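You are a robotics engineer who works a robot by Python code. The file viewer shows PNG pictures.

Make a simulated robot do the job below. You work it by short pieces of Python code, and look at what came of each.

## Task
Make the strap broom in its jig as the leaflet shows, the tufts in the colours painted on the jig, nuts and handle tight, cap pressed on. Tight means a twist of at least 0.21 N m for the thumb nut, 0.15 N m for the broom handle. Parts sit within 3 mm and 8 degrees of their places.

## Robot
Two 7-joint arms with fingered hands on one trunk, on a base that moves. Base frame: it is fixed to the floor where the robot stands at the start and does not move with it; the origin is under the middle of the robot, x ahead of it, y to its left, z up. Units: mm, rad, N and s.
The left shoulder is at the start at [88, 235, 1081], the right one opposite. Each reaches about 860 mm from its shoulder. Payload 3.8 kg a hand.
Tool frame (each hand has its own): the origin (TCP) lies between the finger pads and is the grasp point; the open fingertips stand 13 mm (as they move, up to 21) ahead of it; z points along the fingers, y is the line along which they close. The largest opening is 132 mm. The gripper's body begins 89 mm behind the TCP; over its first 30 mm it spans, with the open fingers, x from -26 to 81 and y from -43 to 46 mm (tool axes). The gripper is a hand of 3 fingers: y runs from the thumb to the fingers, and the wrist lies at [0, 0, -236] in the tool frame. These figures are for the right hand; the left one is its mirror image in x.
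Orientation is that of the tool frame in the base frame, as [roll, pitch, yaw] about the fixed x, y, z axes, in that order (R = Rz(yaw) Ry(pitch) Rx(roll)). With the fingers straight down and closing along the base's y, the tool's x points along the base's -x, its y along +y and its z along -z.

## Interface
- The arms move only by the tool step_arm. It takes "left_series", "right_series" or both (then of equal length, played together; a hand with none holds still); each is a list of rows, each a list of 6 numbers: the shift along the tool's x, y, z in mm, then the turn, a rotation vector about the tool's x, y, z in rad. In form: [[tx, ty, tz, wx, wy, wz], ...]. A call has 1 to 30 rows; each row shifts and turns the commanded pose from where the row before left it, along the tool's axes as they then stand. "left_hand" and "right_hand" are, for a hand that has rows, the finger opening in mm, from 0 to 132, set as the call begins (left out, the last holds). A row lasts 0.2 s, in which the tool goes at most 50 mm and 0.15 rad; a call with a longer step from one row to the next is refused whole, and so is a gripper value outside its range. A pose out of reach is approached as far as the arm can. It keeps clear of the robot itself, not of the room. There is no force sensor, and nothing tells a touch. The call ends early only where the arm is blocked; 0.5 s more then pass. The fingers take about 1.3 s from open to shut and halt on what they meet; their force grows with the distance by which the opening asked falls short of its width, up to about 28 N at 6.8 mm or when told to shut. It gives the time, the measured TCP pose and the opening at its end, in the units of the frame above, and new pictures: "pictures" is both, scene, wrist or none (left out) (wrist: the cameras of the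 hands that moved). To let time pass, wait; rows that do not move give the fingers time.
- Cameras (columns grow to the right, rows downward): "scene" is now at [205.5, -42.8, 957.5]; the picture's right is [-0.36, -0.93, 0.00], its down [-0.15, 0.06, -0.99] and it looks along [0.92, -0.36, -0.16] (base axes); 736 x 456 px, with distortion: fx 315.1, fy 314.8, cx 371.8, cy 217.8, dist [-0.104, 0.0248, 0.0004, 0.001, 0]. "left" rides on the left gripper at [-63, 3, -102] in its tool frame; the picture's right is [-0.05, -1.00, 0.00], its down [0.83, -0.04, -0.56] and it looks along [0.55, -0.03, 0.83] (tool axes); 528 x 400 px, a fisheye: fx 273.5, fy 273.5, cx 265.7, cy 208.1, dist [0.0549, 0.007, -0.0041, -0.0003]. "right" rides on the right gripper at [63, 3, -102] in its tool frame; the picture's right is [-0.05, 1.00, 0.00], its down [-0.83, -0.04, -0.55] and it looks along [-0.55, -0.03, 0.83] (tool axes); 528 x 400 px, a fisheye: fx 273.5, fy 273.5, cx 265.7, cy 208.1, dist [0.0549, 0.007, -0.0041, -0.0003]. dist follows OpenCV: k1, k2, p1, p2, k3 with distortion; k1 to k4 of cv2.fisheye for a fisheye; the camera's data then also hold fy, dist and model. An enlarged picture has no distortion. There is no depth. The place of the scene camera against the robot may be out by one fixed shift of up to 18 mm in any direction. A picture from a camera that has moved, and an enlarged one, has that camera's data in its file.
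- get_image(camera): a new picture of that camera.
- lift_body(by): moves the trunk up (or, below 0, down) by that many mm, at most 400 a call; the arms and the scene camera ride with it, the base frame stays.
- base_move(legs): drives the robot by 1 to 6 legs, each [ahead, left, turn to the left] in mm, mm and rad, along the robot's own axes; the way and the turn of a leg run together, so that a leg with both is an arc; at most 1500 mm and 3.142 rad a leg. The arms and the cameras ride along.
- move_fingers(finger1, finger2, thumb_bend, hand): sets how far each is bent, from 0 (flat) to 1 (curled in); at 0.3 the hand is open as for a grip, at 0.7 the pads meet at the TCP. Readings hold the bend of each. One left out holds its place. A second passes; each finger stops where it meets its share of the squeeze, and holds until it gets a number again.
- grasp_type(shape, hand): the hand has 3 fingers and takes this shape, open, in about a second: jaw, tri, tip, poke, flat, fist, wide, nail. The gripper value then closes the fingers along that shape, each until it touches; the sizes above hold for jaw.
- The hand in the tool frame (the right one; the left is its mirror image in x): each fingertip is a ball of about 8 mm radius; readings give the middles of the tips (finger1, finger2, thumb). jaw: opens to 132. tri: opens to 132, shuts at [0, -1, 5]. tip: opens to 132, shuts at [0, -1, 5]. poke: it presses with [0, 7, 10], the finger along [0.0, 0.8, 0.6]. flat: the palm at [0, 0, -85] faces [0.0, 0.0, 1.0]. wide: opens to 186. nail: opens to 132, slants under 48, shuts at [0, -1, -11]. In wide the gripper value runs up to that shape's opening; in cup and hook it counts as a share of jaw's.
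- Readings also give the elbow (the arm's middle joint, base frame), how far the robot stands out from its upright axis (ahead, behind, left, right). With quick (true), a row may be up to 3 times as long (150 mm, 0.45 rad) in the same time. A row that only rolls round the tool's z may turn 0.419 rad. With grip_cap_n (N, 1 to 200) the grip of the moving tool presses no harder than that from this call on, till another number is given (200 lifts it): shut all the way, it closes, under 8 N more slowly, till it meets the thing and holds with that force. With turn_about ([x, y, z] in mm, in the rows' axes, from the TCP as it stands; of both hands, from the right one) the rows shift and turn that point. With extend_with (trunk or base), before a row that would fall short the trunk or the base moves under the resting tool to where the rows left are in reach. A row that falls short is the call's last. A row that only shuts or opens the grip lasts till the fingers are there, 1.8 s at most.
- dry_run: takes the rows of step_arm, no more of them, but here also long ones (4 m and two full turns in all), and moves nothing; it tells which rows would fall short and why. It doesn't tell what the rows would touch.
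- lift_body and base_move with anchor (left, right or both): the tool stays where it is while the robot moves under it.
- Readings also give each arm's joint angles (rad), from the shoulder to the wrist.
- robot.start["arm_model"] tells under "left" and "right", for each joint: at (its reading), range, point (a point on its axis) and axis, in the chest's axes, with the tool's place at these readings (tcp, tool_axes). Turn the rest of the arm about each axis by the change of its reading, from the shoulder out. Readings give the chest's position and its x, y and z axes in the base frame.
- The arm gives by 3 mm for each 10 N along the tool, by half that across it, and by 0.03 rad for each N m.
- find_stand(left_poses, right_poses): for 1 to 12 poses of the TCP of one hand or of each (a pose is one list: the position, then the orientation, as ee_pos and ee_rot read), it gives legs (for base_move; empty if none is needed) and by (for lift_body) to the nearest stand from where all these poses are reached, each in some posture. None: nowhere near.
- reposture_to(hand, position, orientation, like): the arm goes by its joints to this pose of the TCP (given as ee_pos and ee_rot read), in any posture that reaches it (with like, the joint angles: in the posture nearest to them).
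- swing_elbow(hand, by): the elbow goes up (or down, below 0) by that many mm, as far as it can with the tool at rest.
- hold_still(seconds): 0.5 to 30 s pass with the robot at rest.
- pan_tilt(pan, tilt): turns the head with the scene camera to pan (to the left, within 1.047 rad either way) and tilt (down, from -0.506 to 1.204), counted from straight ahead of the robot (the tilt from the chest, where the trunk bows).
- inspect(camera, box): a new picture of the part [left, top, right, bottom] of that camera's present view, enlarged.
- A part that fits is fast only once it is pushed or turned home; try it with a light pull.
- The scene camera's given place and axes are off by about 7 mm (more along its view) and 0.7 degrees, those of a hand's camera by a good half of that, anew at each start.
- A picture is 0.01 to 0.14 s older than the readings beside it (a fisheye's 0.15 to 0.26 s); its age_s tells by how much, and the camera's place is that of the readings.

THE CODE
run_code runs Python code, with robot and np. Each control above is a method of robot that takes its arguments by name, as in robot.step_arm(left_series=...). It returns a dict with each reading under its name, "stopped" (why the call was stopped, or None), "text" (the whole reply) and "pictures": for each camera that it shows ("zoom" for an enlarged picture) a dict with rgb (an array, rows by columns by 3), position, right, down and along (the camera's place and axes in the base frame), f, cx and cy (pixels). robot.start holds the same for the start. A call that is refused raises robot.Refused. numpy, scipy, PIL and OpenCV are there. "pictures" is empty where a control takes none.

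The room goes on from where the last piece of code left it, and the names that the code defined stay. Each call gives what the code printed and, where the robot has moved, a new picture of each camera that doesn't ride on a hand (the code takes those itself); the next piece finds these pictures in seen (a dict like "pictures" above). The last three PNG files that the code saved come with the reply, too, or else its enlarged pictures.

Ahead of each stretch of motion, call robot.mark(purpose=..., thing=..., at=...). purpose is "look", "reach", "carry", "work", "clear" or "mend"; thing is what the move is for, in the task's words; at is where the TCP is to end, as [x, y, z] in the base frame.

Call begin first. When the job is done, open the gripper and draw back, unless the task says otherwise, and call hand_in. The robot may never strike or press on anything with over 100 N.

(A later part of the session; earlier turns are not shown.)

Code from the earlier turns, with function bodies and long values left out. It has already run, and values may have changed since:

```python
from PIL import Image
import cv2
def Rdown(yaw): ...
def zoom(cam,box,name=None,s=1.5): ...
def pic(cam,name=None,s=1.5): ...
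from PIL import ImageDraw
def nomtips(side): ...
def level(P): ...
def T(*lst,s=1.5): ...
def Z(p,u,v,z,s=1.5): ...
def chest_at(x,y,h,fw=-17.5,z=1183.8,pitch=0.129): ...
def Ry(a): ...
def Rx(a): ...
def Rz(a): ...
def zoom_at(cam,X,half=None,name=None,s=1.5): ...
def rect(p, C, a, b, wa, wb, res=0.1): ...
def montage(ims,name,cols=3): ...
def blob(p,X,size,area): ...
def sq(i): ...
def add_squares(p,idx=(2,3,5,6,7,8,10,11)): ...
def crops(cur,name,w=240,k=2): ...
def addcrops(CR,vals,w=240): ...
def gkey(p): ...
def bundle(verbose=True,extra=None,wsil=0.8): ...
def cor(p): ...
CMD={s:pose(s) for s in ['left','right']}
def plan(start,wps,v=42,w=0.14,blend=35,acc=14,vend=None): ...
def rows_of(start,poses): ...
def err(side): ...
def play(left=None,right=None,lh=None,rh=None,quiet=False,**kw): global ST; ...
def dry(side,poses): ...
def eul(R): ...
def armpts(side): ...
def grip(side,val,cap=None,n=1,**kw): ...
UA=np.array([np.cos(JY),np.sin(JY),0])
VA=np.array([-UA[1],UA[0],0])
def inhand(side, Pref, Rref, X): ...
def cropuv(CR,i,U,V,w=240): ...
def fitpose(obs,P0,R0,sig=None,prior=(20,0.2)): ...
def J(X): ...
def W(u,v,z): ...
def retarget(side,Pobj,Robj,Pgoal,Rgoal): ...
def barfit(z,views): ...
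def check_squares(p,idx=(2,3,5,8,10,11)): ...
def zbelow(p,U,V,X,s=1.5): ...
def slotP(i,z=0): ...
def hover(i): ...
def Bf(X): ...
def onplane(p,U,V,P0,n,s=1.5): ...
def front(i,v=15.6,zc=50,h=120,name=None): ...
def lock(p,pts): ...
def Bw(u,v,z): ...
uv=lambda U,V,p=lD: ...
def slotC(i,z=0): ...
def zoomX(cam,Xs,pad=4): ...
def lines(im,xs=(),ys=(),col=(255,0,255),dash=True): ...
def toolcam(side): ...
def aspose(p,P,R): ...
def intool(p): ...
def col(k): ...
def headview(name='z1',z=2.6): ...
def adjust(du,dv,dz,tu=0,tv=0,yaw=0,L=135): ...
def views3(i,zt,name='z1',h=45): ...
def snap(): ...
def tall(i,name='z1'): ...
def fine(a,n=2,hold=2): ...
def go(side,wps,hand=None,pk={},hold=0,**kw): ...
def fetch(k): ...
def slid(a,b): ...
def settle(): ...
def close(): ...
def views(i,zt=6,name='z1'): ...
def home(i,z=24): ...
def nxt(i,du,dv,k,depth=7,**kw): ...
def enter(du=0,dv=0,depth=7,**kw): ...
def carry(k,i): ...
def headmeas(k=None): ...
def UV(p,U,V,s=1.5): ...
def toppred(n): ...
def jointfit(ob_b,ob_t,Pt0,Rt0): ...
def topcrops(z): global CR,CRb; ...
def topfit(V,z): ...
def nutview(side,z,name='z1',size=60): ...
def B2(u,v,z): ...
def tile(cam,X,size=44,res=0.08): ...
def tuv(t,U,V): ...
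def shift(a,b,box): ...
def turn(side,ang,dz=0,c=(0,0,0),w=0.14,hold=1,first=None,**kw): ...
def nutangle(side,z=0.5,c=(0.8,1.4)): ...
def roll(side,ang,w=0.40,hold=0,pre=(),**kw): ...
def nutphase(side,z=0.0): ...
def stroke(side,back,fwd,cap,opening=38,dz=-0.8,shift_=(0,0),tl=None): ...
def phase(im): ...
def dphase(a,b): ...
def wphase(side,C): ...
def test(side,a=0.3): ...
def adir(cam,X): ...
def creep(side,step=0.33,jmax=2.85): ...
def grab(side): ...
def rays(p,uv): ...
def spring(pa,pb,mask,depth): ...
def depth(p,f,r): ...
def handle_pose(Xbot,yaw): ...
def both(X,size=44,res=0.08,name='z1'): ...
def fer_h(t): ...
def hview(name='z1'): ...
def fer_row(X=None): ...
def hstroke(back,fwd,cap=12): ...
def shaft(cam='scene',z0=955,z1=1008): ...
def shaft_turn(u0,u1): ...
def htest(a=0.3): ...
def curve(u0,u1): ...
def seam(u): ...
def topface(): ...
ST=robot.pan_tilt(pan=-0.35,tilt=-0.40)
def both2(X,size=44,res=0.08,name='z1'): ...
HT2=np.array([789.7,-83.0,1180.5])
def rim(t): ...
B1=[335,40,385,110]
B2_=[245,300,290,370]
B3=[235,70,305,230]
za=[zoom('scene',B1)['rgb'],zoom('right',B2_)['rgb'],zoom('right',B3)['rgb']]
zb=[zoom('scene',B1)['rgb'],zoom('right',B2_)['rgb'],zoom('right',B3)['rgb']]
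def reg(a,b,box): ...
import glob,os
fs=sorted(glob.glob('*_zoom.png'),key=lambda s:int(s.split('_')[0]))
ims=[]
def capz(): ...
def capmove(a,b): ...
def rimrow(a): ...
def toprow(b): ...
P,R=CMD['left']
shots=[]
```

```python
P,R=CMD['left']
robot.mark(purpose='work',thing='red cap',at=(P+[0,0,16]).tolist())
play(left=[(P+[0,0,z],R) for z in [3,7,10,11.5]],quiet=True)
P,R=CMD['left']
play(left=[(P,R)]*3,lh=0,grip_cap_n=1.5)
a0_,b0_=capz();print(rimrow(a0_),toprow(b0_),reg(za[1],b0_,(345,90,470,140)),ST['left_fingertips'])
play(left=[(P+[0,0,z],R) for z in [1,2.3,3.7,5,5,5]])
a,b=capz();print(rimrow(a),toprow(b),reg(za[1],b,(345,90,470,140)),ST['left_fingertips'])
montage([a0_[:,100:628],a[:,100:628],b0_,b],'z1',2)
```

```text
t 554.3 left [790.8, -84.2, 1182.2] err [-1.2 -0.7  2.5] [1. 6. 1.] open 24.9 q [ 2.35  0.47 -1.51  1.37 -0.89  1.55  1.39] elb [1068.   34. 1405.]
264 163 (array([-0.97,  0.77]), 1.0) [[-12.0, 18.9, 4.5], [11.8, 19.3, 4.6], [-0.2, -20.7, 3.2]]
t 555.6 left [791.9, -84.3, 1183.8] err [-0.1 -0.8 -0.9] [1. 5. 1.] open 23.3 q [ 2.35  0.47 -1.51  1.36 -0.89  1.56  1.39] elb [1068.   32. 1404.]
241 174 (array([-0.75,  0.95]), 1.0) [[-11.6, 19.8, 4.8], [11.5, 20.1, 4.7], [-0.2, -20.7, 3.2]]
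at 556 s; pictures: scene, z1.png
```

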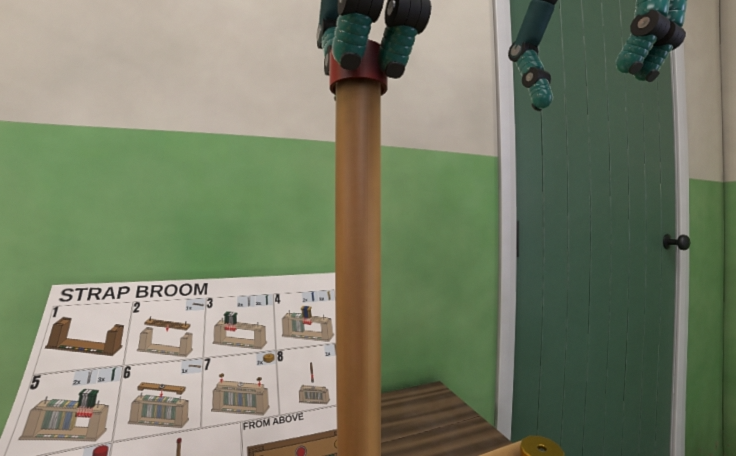

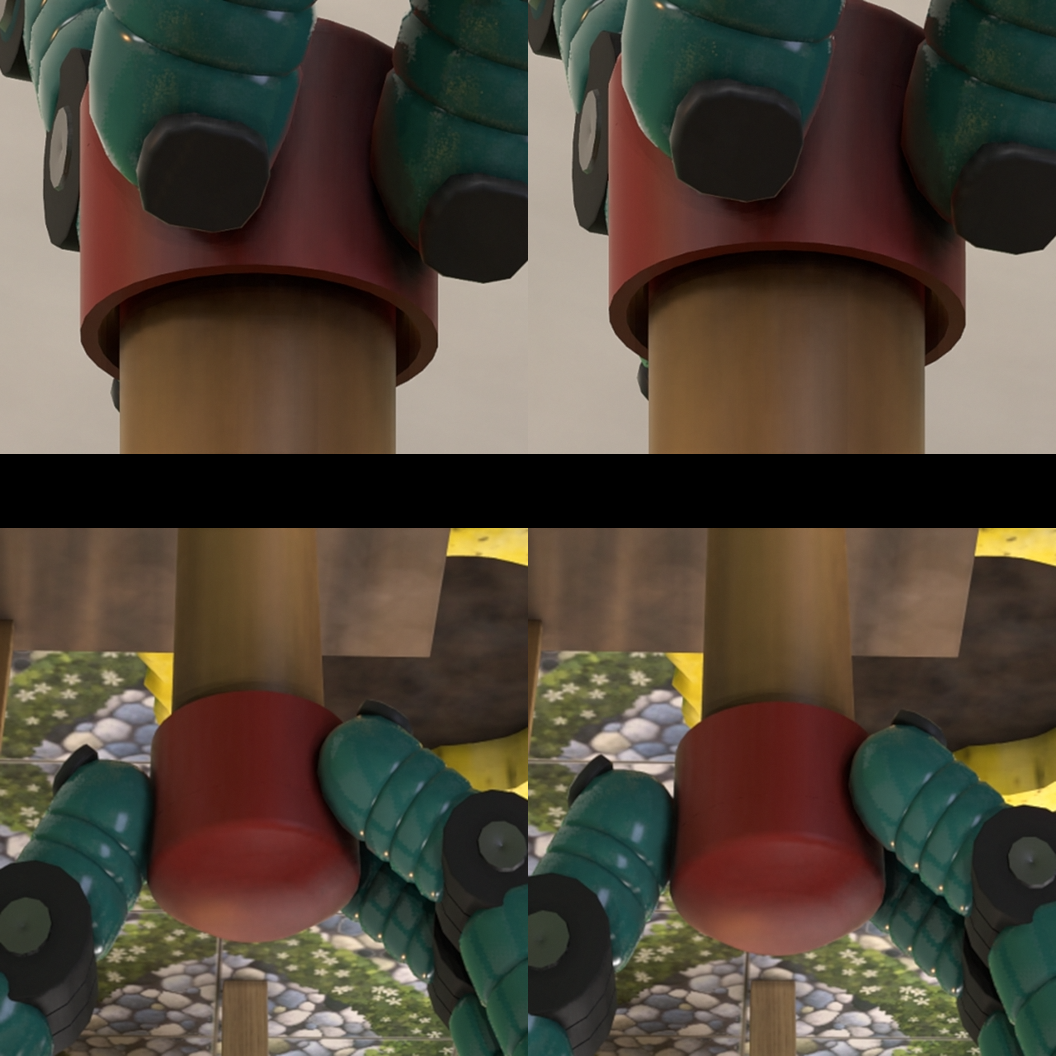

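```python
robot.mark(purpose='mend',thing='red cap',at=(CMD['left'][0]+[0,0,-2]).tolist())
P,R=CMD['left'];ZF=P[2]
def state(tag):
    a,b=capz();c=zoom('right',B3)['rgb']
    tb=reg(za[1],b,(345,90,470,140))[0];w=reg(za[2],c,(205,398,290,470))[0];j=reg(za[2],c,(175,450,196,520))[0];n=reg(za[2],c,(220,140,300,230))[0];jg=reg(za[2],c,(165,12,360,85))[0]
    print(tag,'cmd %.1f'%(CMD['left'][0][2]-ZF),'err %.1f'%err('left')[0][2],'scene',rimrow(a),'right',toprow(b),'table',tb,'washer-jig',(w-j).round(2),'nut-jig',(n-jg).round(2));return a,b
state('now')
play(left=[(P+[0,0,-z],R) for z in [0,0,2,5,8,11,14,17,20,20,20]],lh=0,grip_cap_n=200);s1=state('pressed')
montage([s1[0][:,100:628],s1[1]],'z1',2);print(ST['left_fingertips'])
```

```text
now cmd 0.0 err -0.9 scene 241 right 174 table [-0.73  0.96] washer-jig [-0.52 -0.25] nut-jig [-1.5   0.24]
t 557.9 left [790.8, -82.7, 1178.0] err [-1.2  0.8 13.3] [-3. 17. -0.] open 25.6 q [ 2.34  0.47 -1.51  1.38 -0.9   1.53  1.4 ] elb [1073.   33. 1404.]
pressed cmd -20.0 err 13.3 scene 287 right 167 table [-3.4  2.6] washer-jig [-0.51 -0.62] nut-jig [-1.39  0.49]
[[-12.5, 17.3, 2.5], [12.7, 17.9, 4.4], [0.4, -18.9, 4.0]]
at 558 s; pictures: scene, z1.png
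```

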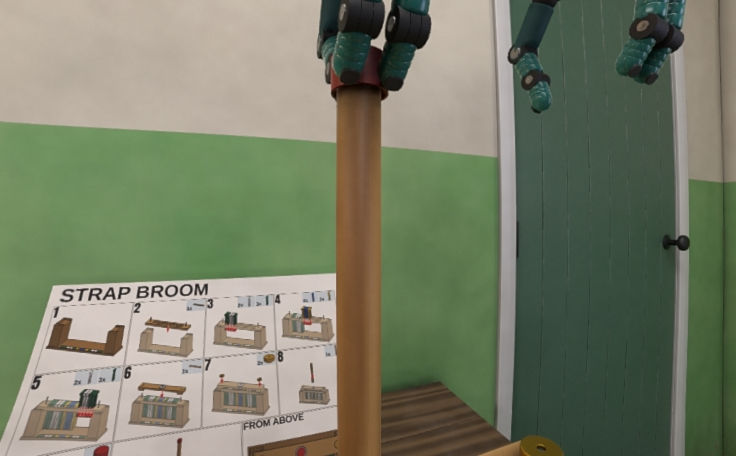

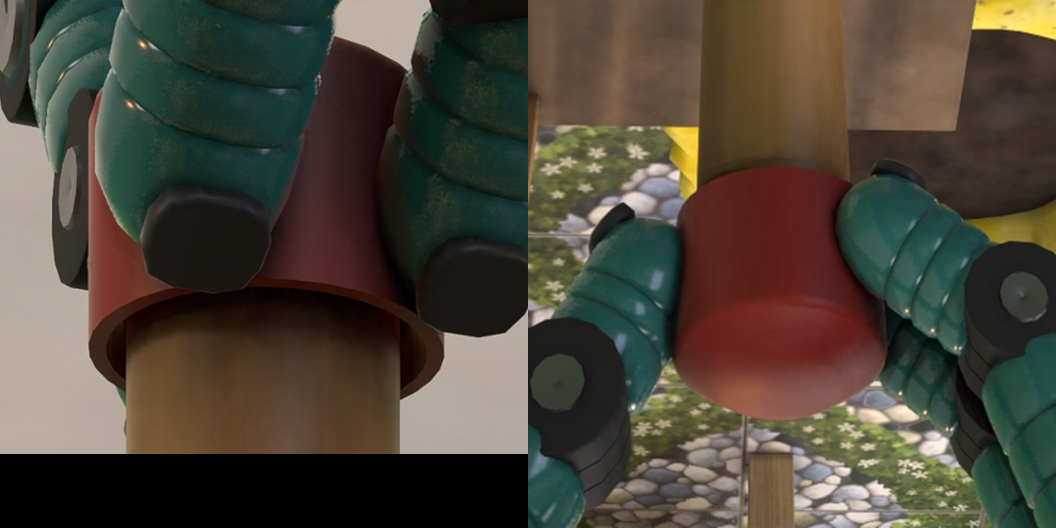

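```python
robot.mark(purpose='work',thing='red cap',at=[float(P[0]),float(P[1]),float(ZF-2)])
def nailrow(a):
    g=cv2.GaussianBlur(a.astype(np.float32),(0,0),1.2)[:,570:590].mean(1).sum(1);return 230+int(np.argmax(np.gradient(g)[230:360]))
at=lambda z:(np.array([P[0],P[1],ZF+z]),R)
play(left=[at(z) for z in [-17,-13,-9.5,-7,-7,-7]],quiet=True);S=[state('')];print('nail',nailrow(S[-1][0]))
base=toprow(S[0][1])
for z in [-5.5,-4.5,-3.5,-2.5,-1.5,-0.5]:
    play(left=[at(z)]*3,quiet=True);S.append(state(''));print('nail',nailrow(S[-1][0]))
    if toprow(S[-1][1])>base+4: break
montage([s[0][:,100:628] for s in S[-3:]]+[s[1] for s in S[-3:]],'z1',3)
```

```text
cmd -7.0 err 2.5 scene 272 right 161 table [-0.73  0.79] washer-jig [-0.56 -0.39] nut-jig [-1.56  0.12]
nail 303
 cmd -5.5 err 1.4 scene 271 right 162 table [-0.76  0.85] washer-jig [-0.49 -0.48] nut-jig [-1.49  0.22]
nail 298
 cmd -4.5 err -0.7 scene 269 right 162 table [-0.75  0.81] washer-jig [-0.48 -0.17] nut-jig [-1.54  0.2 ]
nail 303
 cmd -3.5 err -1.5 scene 274 right 165 table [-1.03  1.47] washer-jig [-0.26 -0.27] nut-jig [-1.33  0.34]
nail 298
 cmd -2.5 err -0.3 scene 250 right 173 table [-0.88  1.19] washer-jig [-0.36 -0.19] nut-jig [-1.4   0.28]
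nail 282
at 562 s; pictures: scene, z1.png
```

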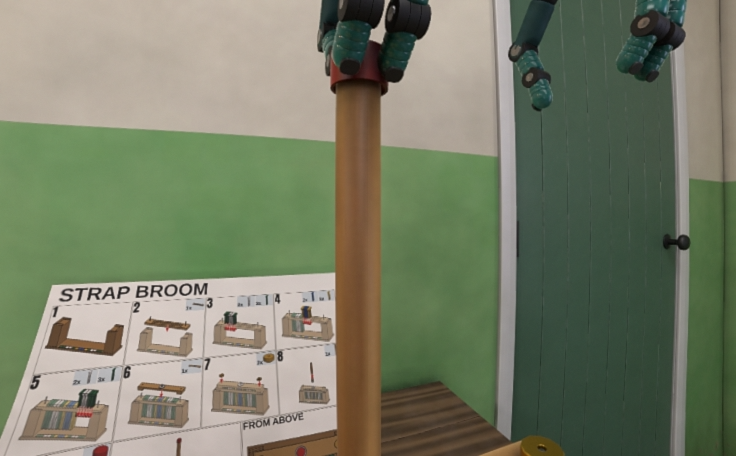

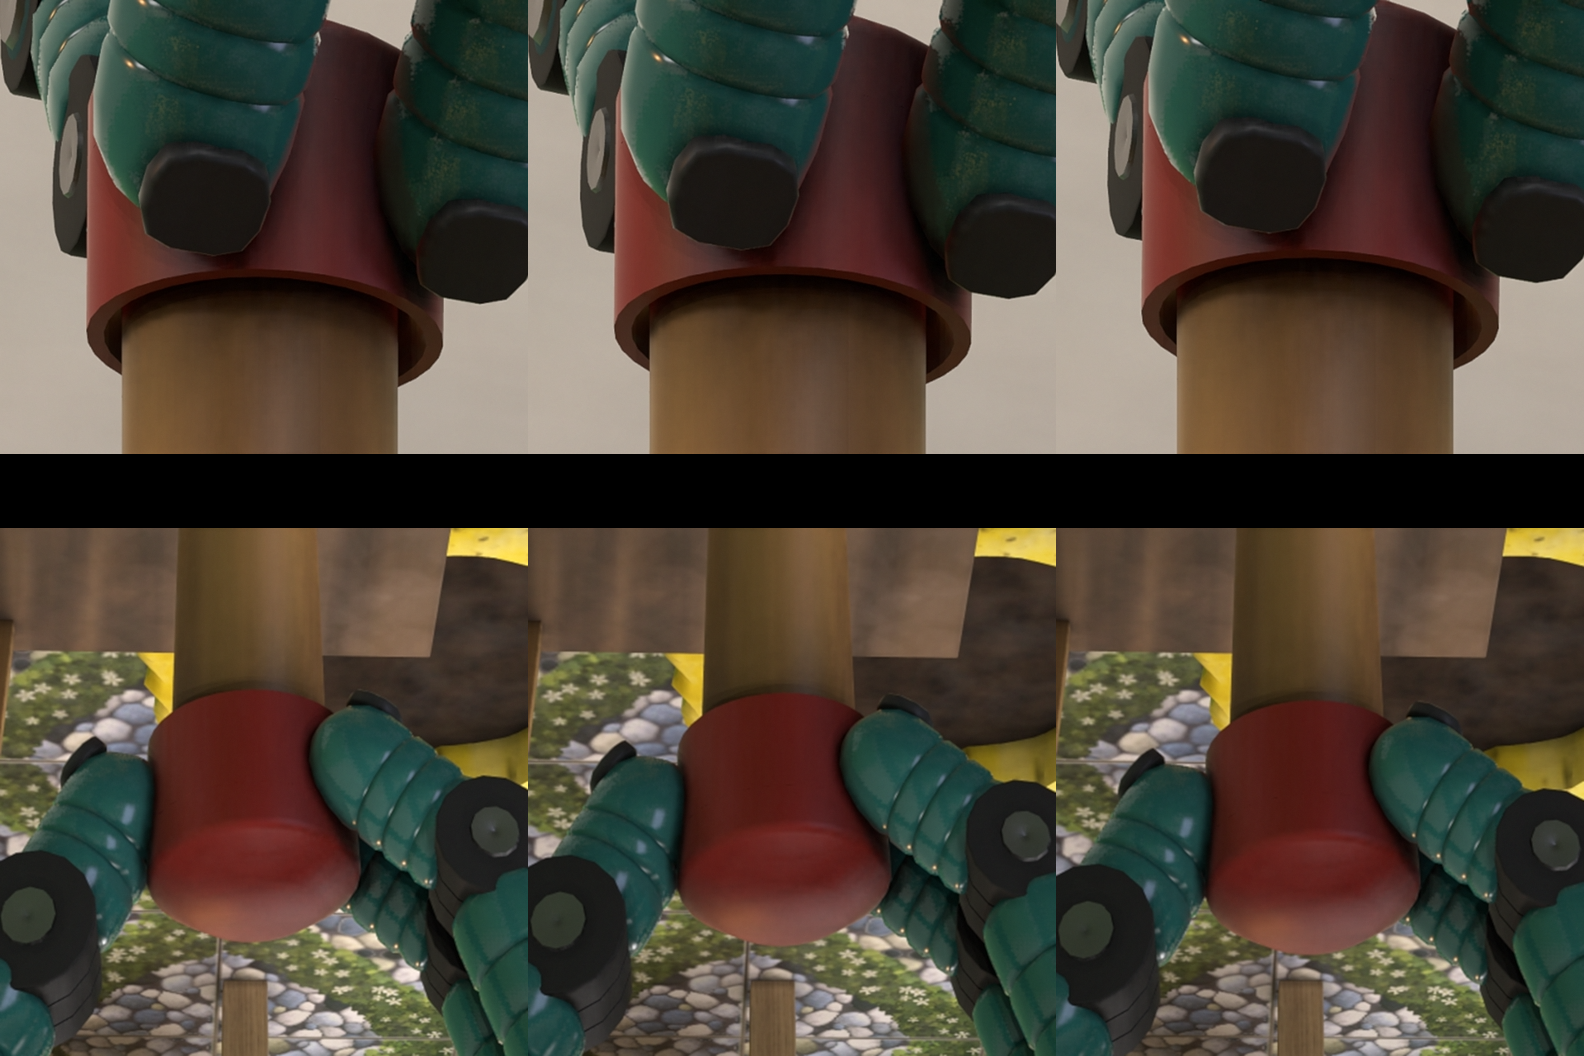

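```python
robot.mark(purpose='mend',thing='red cap',at=[float(P[0]),float(P[1]),float(ZF+25)])
play(left=[at(z) for z in [-4.5,-6,-6]],quiet=True)
play(left=[at(z) for z in [-6,-6,-5,2,12,21,25,25]],lh=46)
s=state('free')
o=both2(HT2+[0,0,0],56,0.08)
```

```text
t 565.3 left [791.9, -85.0, 1210.0] err [-0.1 -1.5  0.3] [-0.  5. -1.] open 44.2 q [ 2.37  0.46 -1.48  1.29 -0.87  1.61  1.36] elb [1062.   38. 1411.]
free cmd 25.0 err 0.3 scene 263 right 165 table [-1.09  1.49] washer-jig [-0.27 -0.39] nut-jig [-1.34  0.36]
at 565 s; pictures: scene, z1.png
```

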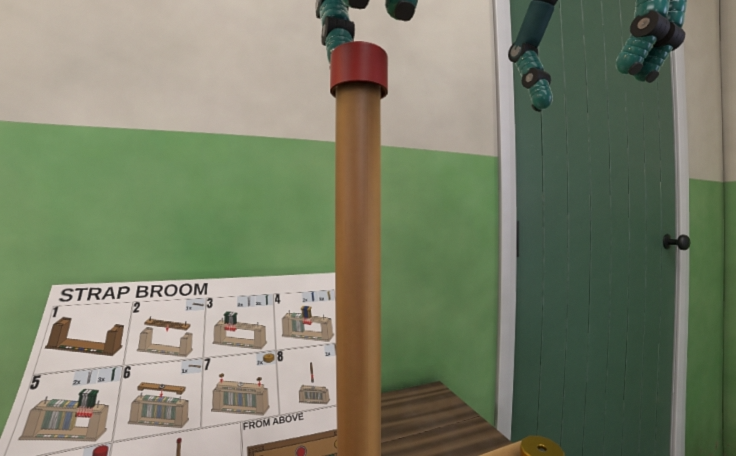

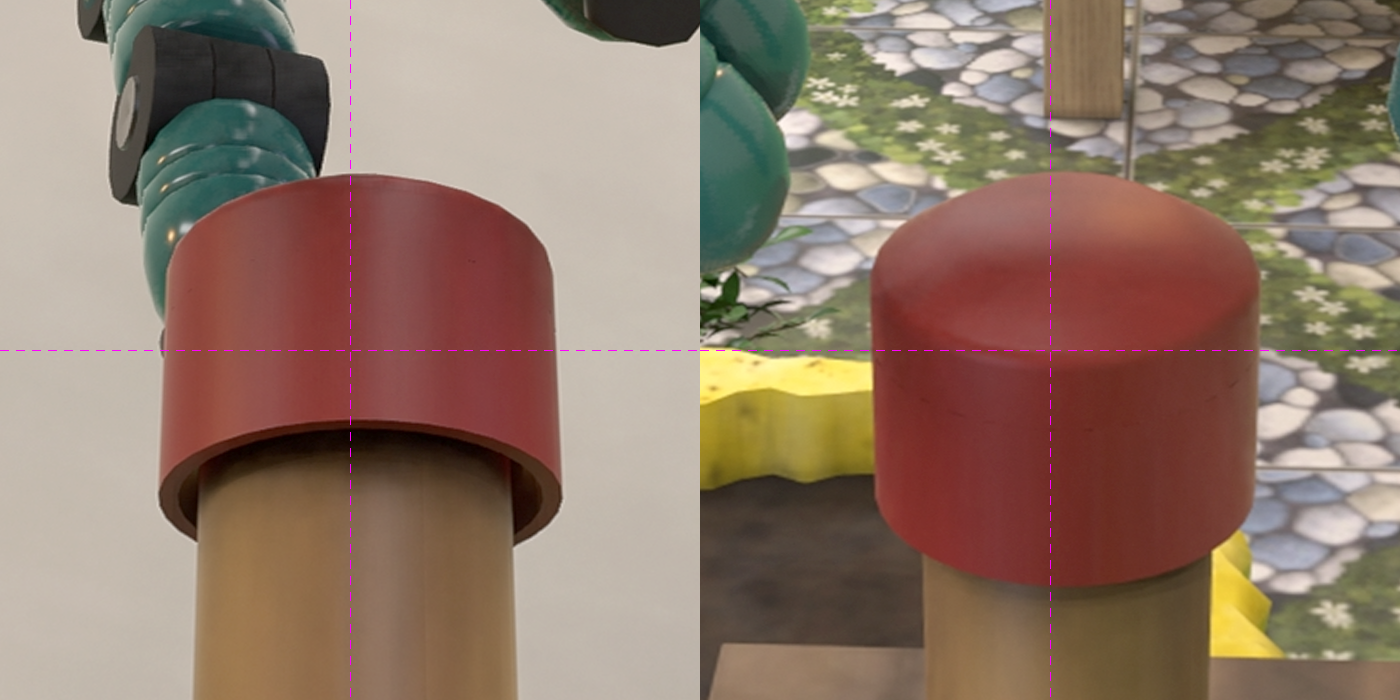

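```python
pl=pic('left');prr=pic('right');montage([Image.fromarray(pl['rgb']).resize((792,600)),Image.fromarray(prr['rgb']).resize((792,600))],'z1',2)
zoom('scene',[60,380,260,456],'z2',2)
```

```text
at 565 s; pictures: z1.png, z2.png
```

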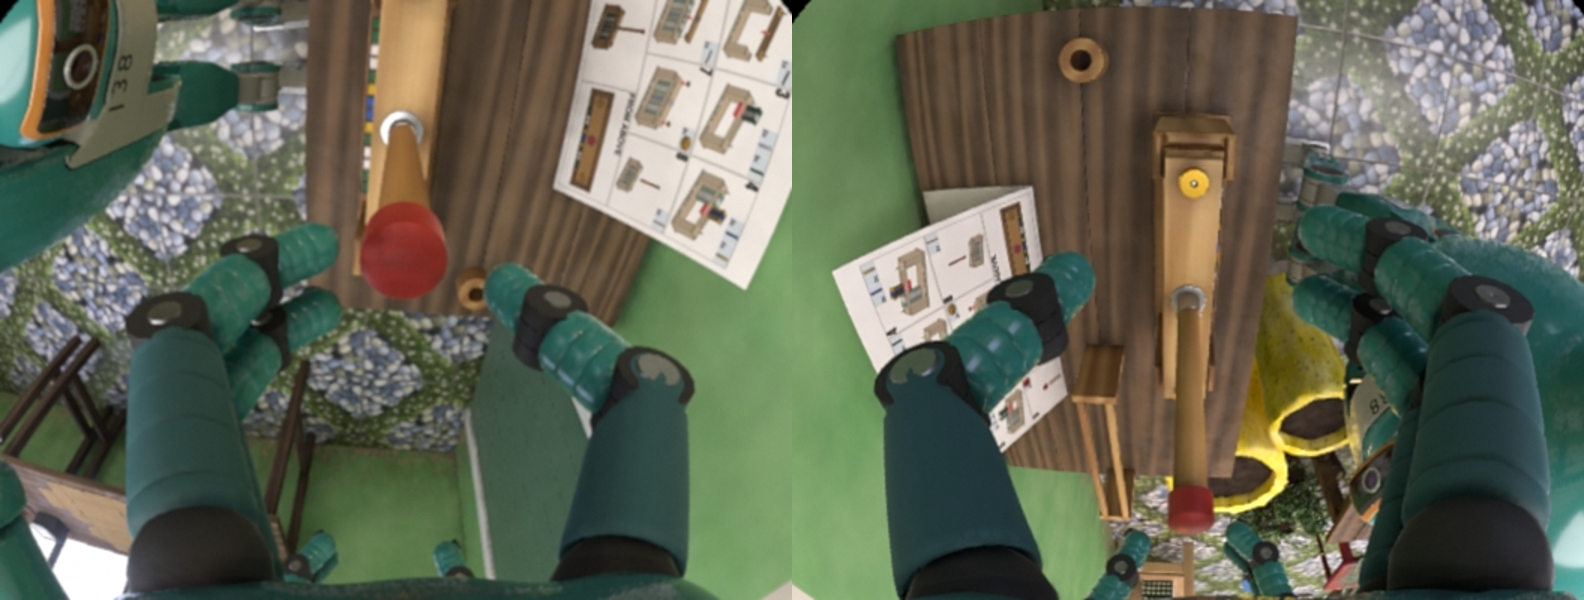

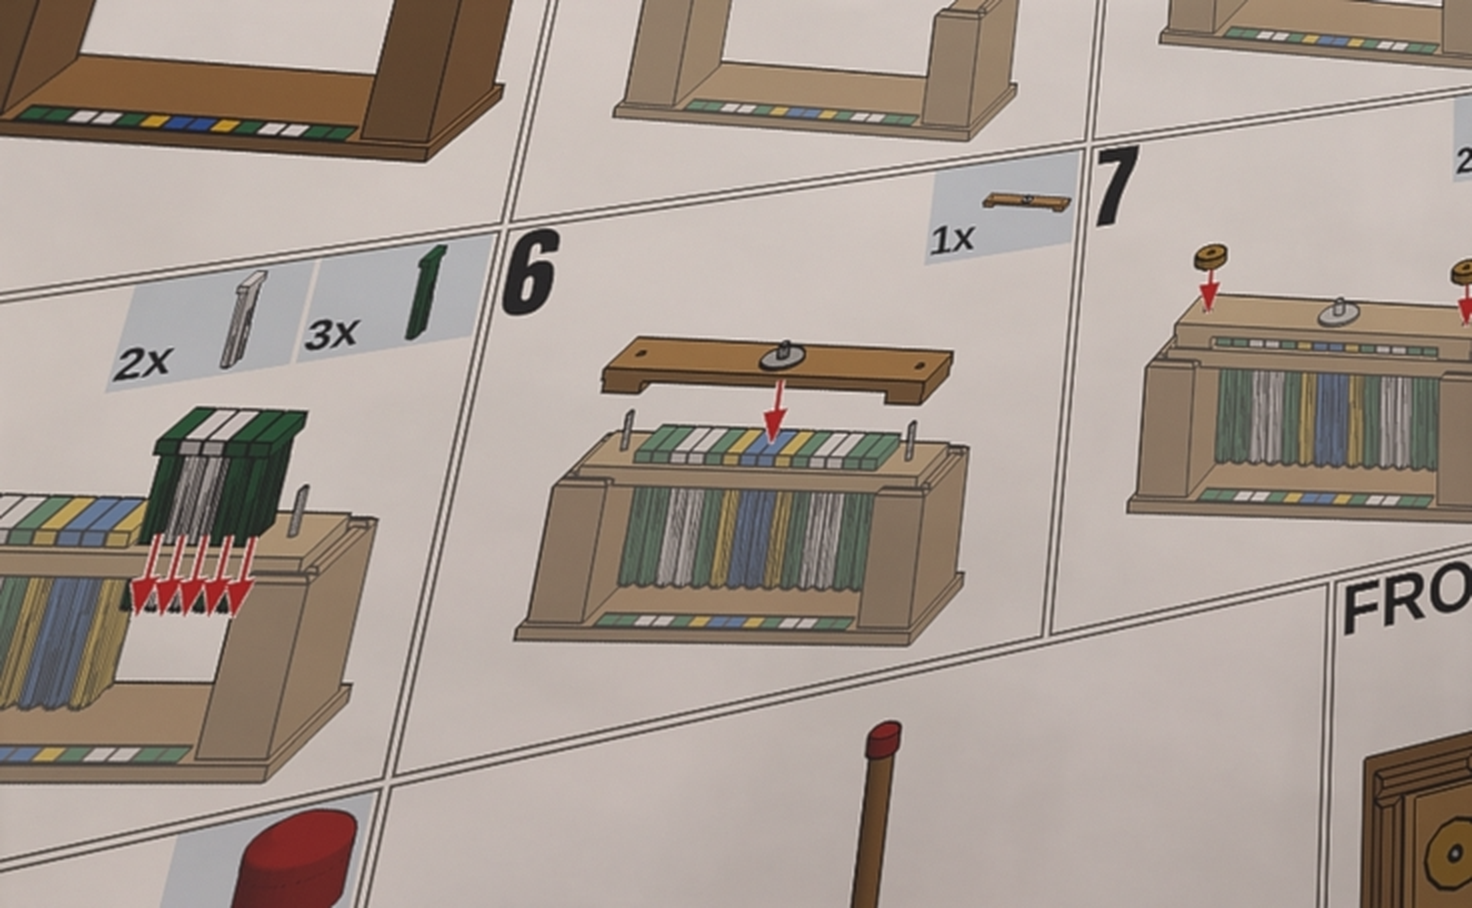

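```python
robot.mark(purpose='work',thing='red cap',at=[float(P[0]),float(P[1]),float(ZF+14)])
play(left=[at(z) for z in [25,25,25,22,19,16,13,10,10,10]],lh=0,grip_cap_n=200)
s=state('top');print(ST['left_fingertips'])
o=both2(HT2+[0,0,5],64,0.09)
```

```text
t 568.7 left [790.8, -83.6, 1201.6] err [-1.2 -0.1  6.9] [-4.  7. -1.] open 0.0 q [ 2.37  0.46 -1.49  1.31 -0.88  1.6   1.37] elb [1064.   35. 1410.]
top cmd 10.0 err 6.9 scene 279 right 165 table [-3.25  2.25] washer-jig [-0.71 -0.74] nut-jig [-1.41  0.32]
[[-11.7, 1.7, 3.0], [12.1, 0.9, 3.2], [-0.6, 1.2, 0.6]]
at 569 s; pictures: scene, z1.png
```

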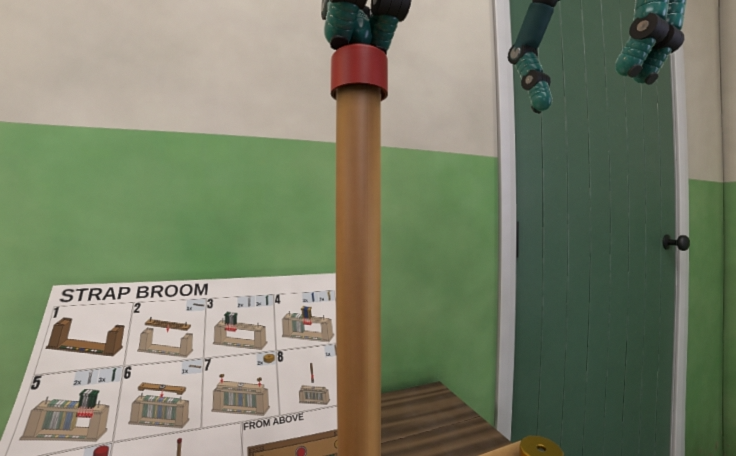

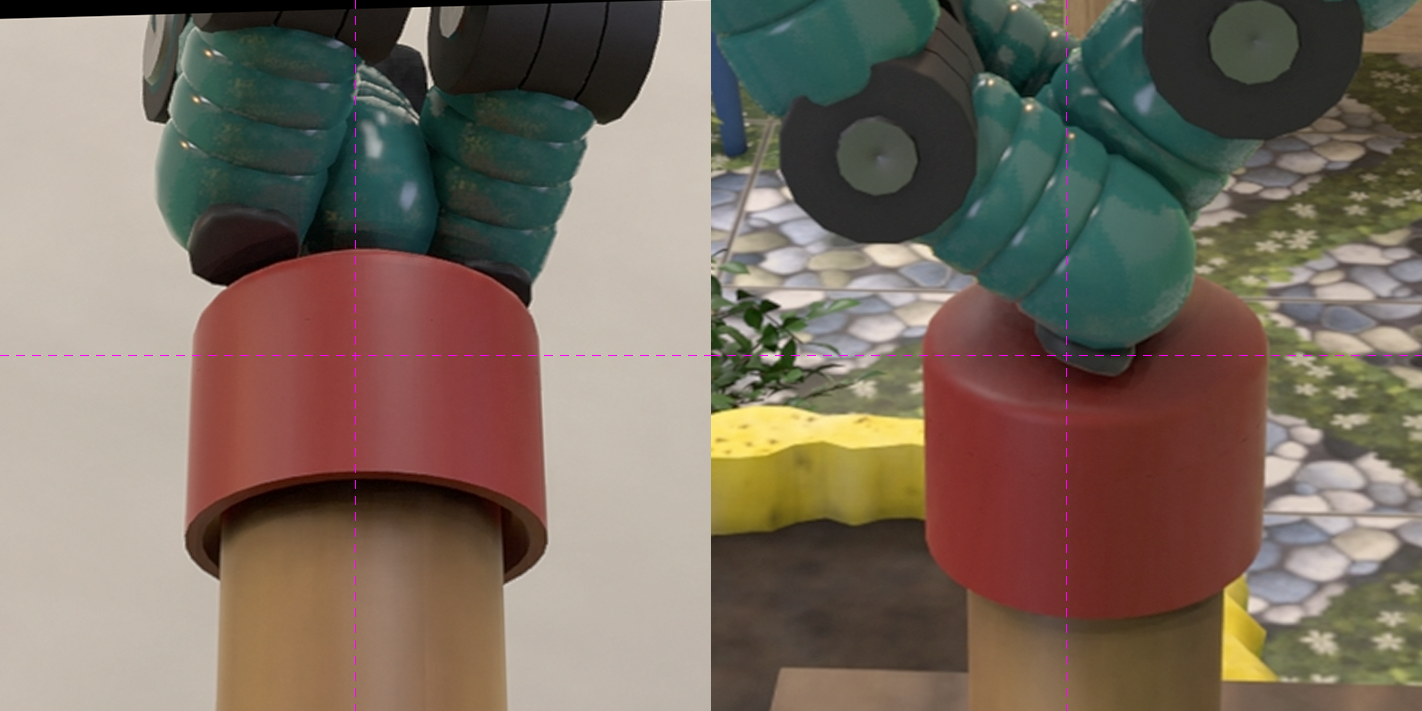

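```python
play(left=[at(z) for z in [7,4,1,-1,-1,-1]])
s=state('top');print(ST['left_fingertips'])
o=both2(HT2+[0,0,5],64,0.09)
```

```text
t 570.2 left [791.3, -83.3, 1201.1] err [-0.7  0.2 17.4] [-6. 11. -0.] open 0.0 q [ 2.36  0.46 -1.49  1.32 -0.88  1.59  1.38] elb [1064.   39. 1409.]
top cmd -1.0 err 17.4 scene 287 right 168 table [-4.32  2.96] washer-jig [-0.91 -0.13] nut-jig [-1.62  0.47]
[[-11.9, 1.4, 0.9], [12.1, -0.7, 1.6], [-0.6, 2.3, 0.5]]
at 570 s; pictures: scene, z1.png
```

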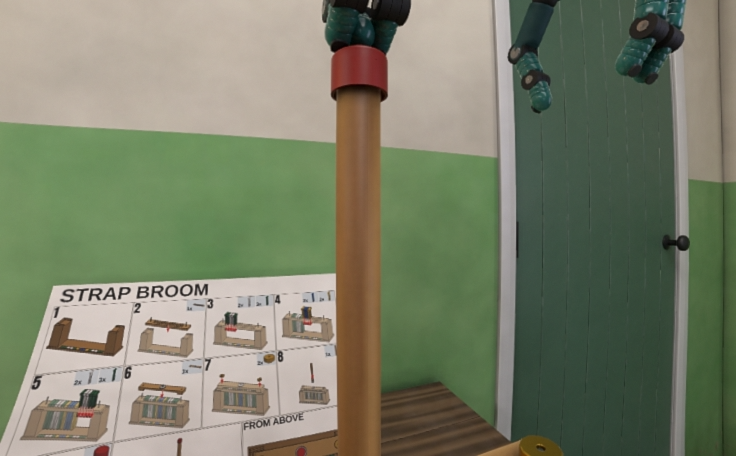

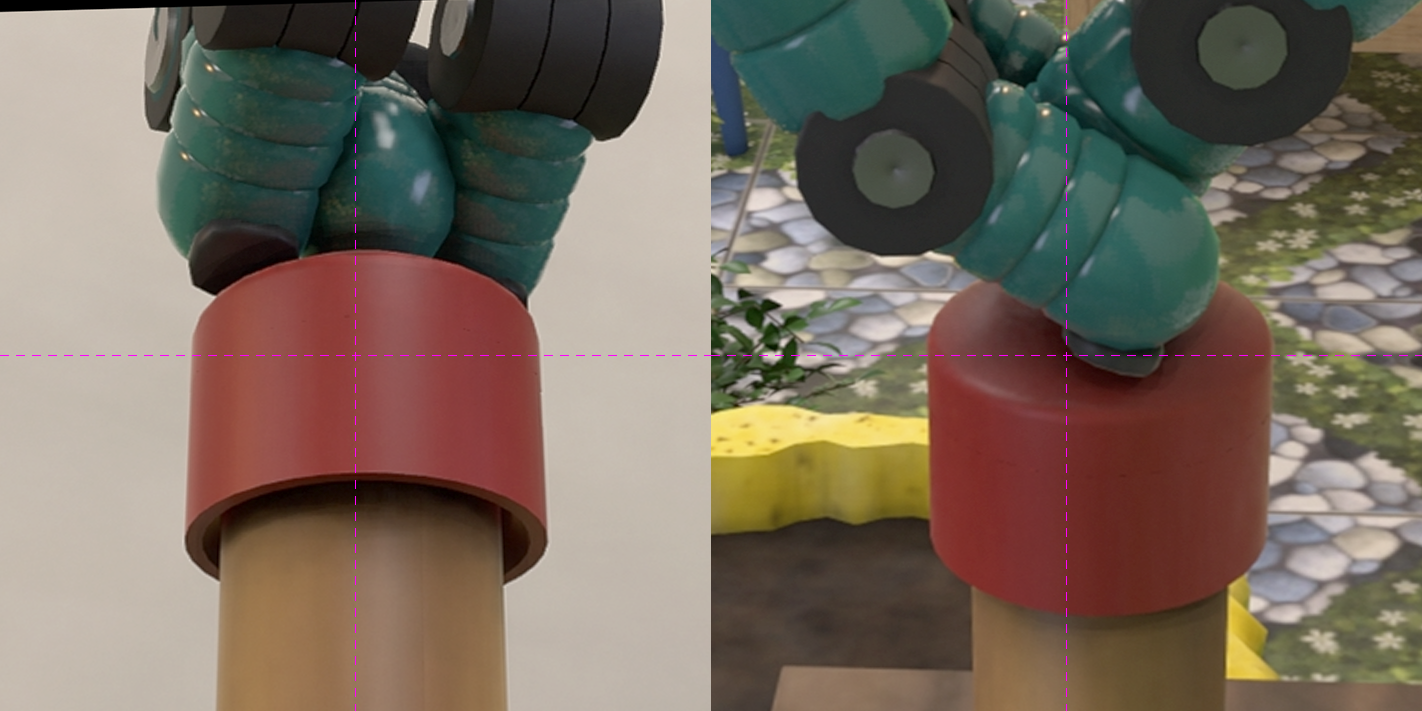

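```python
def offs():
    """cap centre minus handle centre in both views, mm"""
    out=[];ts=[]
    for cam in ['scene','right']:
        t,_=tile(cam,HT2+[0,0,-10],50,0.06);ts.append(lines(t,xs=[416],ys=[416]))
    return ts
robot.mark(purpose='work',thing='red cap',at=[float(P[0]),float(P[1]),float(ZF-1)])
play(left=[at(z) for z in [4,10,16,21,24]],quiet=True)
play(left=[at(z) for z in [25,25,22,15,7,1,-1,-1]],lh=44,quiet=True)
f0=offs()
play(left=[at(-1)],lh=0,grip_cap_n=1)
play(left=[at(-1)]*2,quiet=True);print(ST['left_fingertips'],ST['left_opening'])
f1=offs();montage(f0+f1,'z1',2)
```

```text
t 576.0 left [791.6, -83.9, 1182.7] err [-0.4 -0.4 -1. ] [ 3.  0. -1.] open 25.3 q [ 2.36  0.46 -1.52  1.35 -0.88  1.55  1.38] elb [1065.   32. 1404.]
[[-12.3, 21.4, 4.6], [11.6, 22.2, 5.2], [0.0, -20.9, 4.3]] 23.7
at 577 s; pictures: scene, z1.png
```

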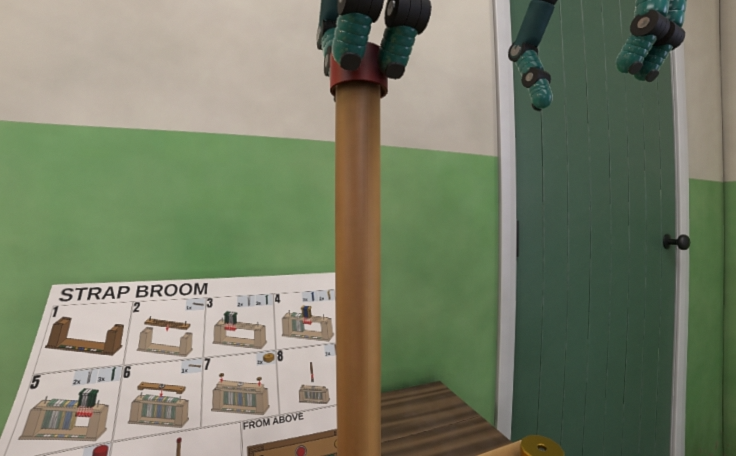

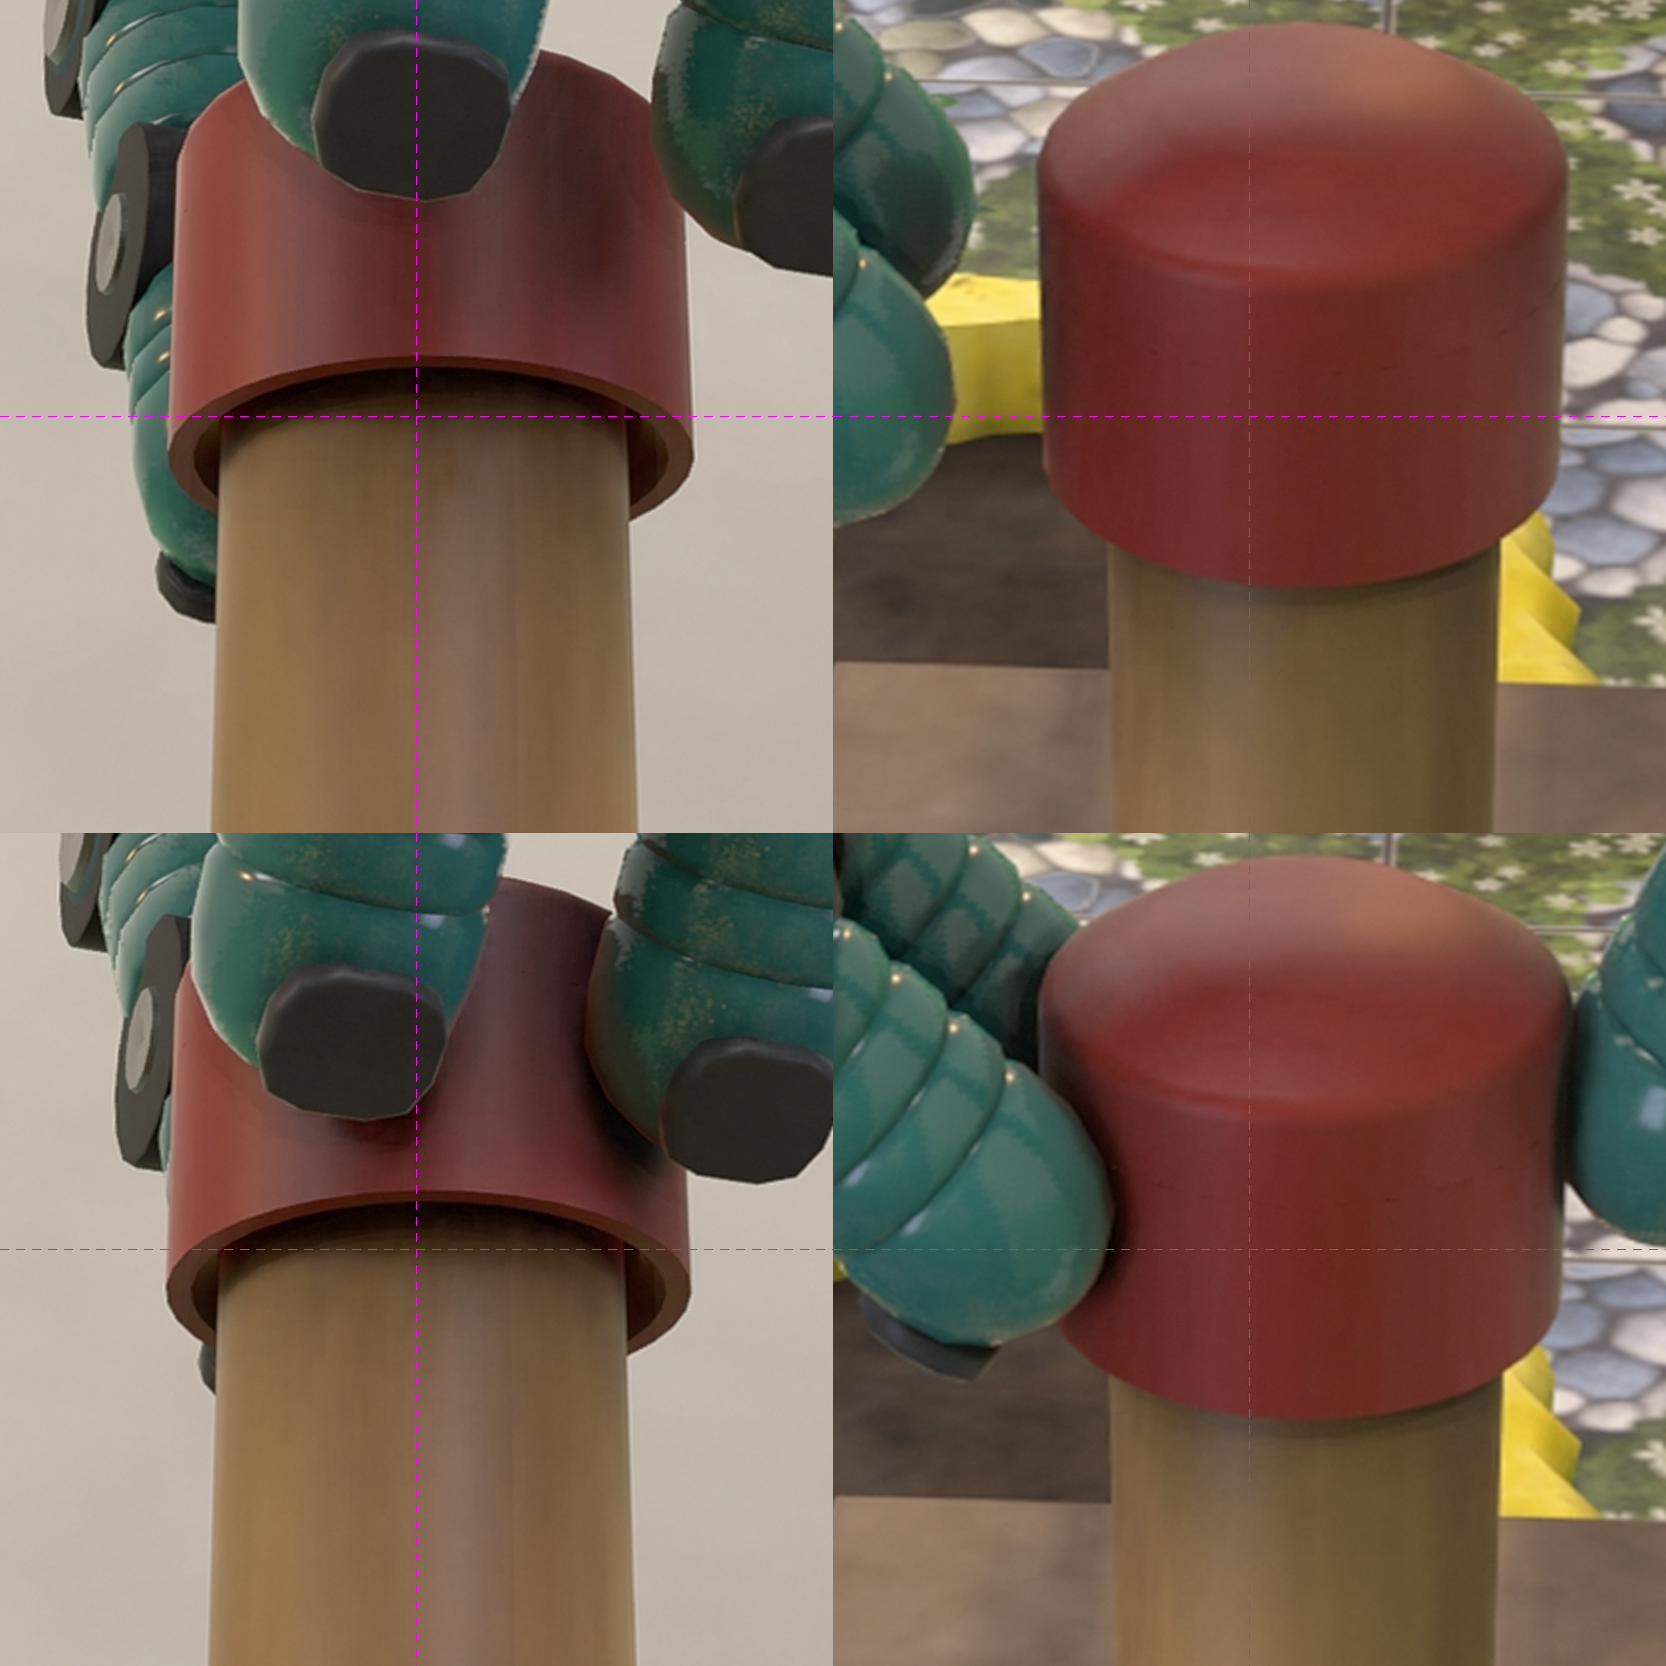

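```python
dd=1.5*UA+1.0*VA;Pn=at(-1)[0]
play(left=[(Pn+dd*f,R) for f in [0,0,0.4,0.8,1,1,1]]);print(ST['left_fingertips'])
f2=offs();montage(f1+f2,'z1',2)
```

```text
t 578.1 left [793.1, -84.3, 1183.4] err [-0.3 -2.  -0.3] [ 3.  0. -1.] open 23.4 q [ 2.36  0.47 -1.52  1.36 -0.88  1.55  1.39] elb [1068.   35. 1405.]
[[-12.3, 21.4, 4.6], [11.6, 22.2, 5.2], [0.0, -20.9, 4.3]]
at 578 s; pictures: scene, z1.png
```

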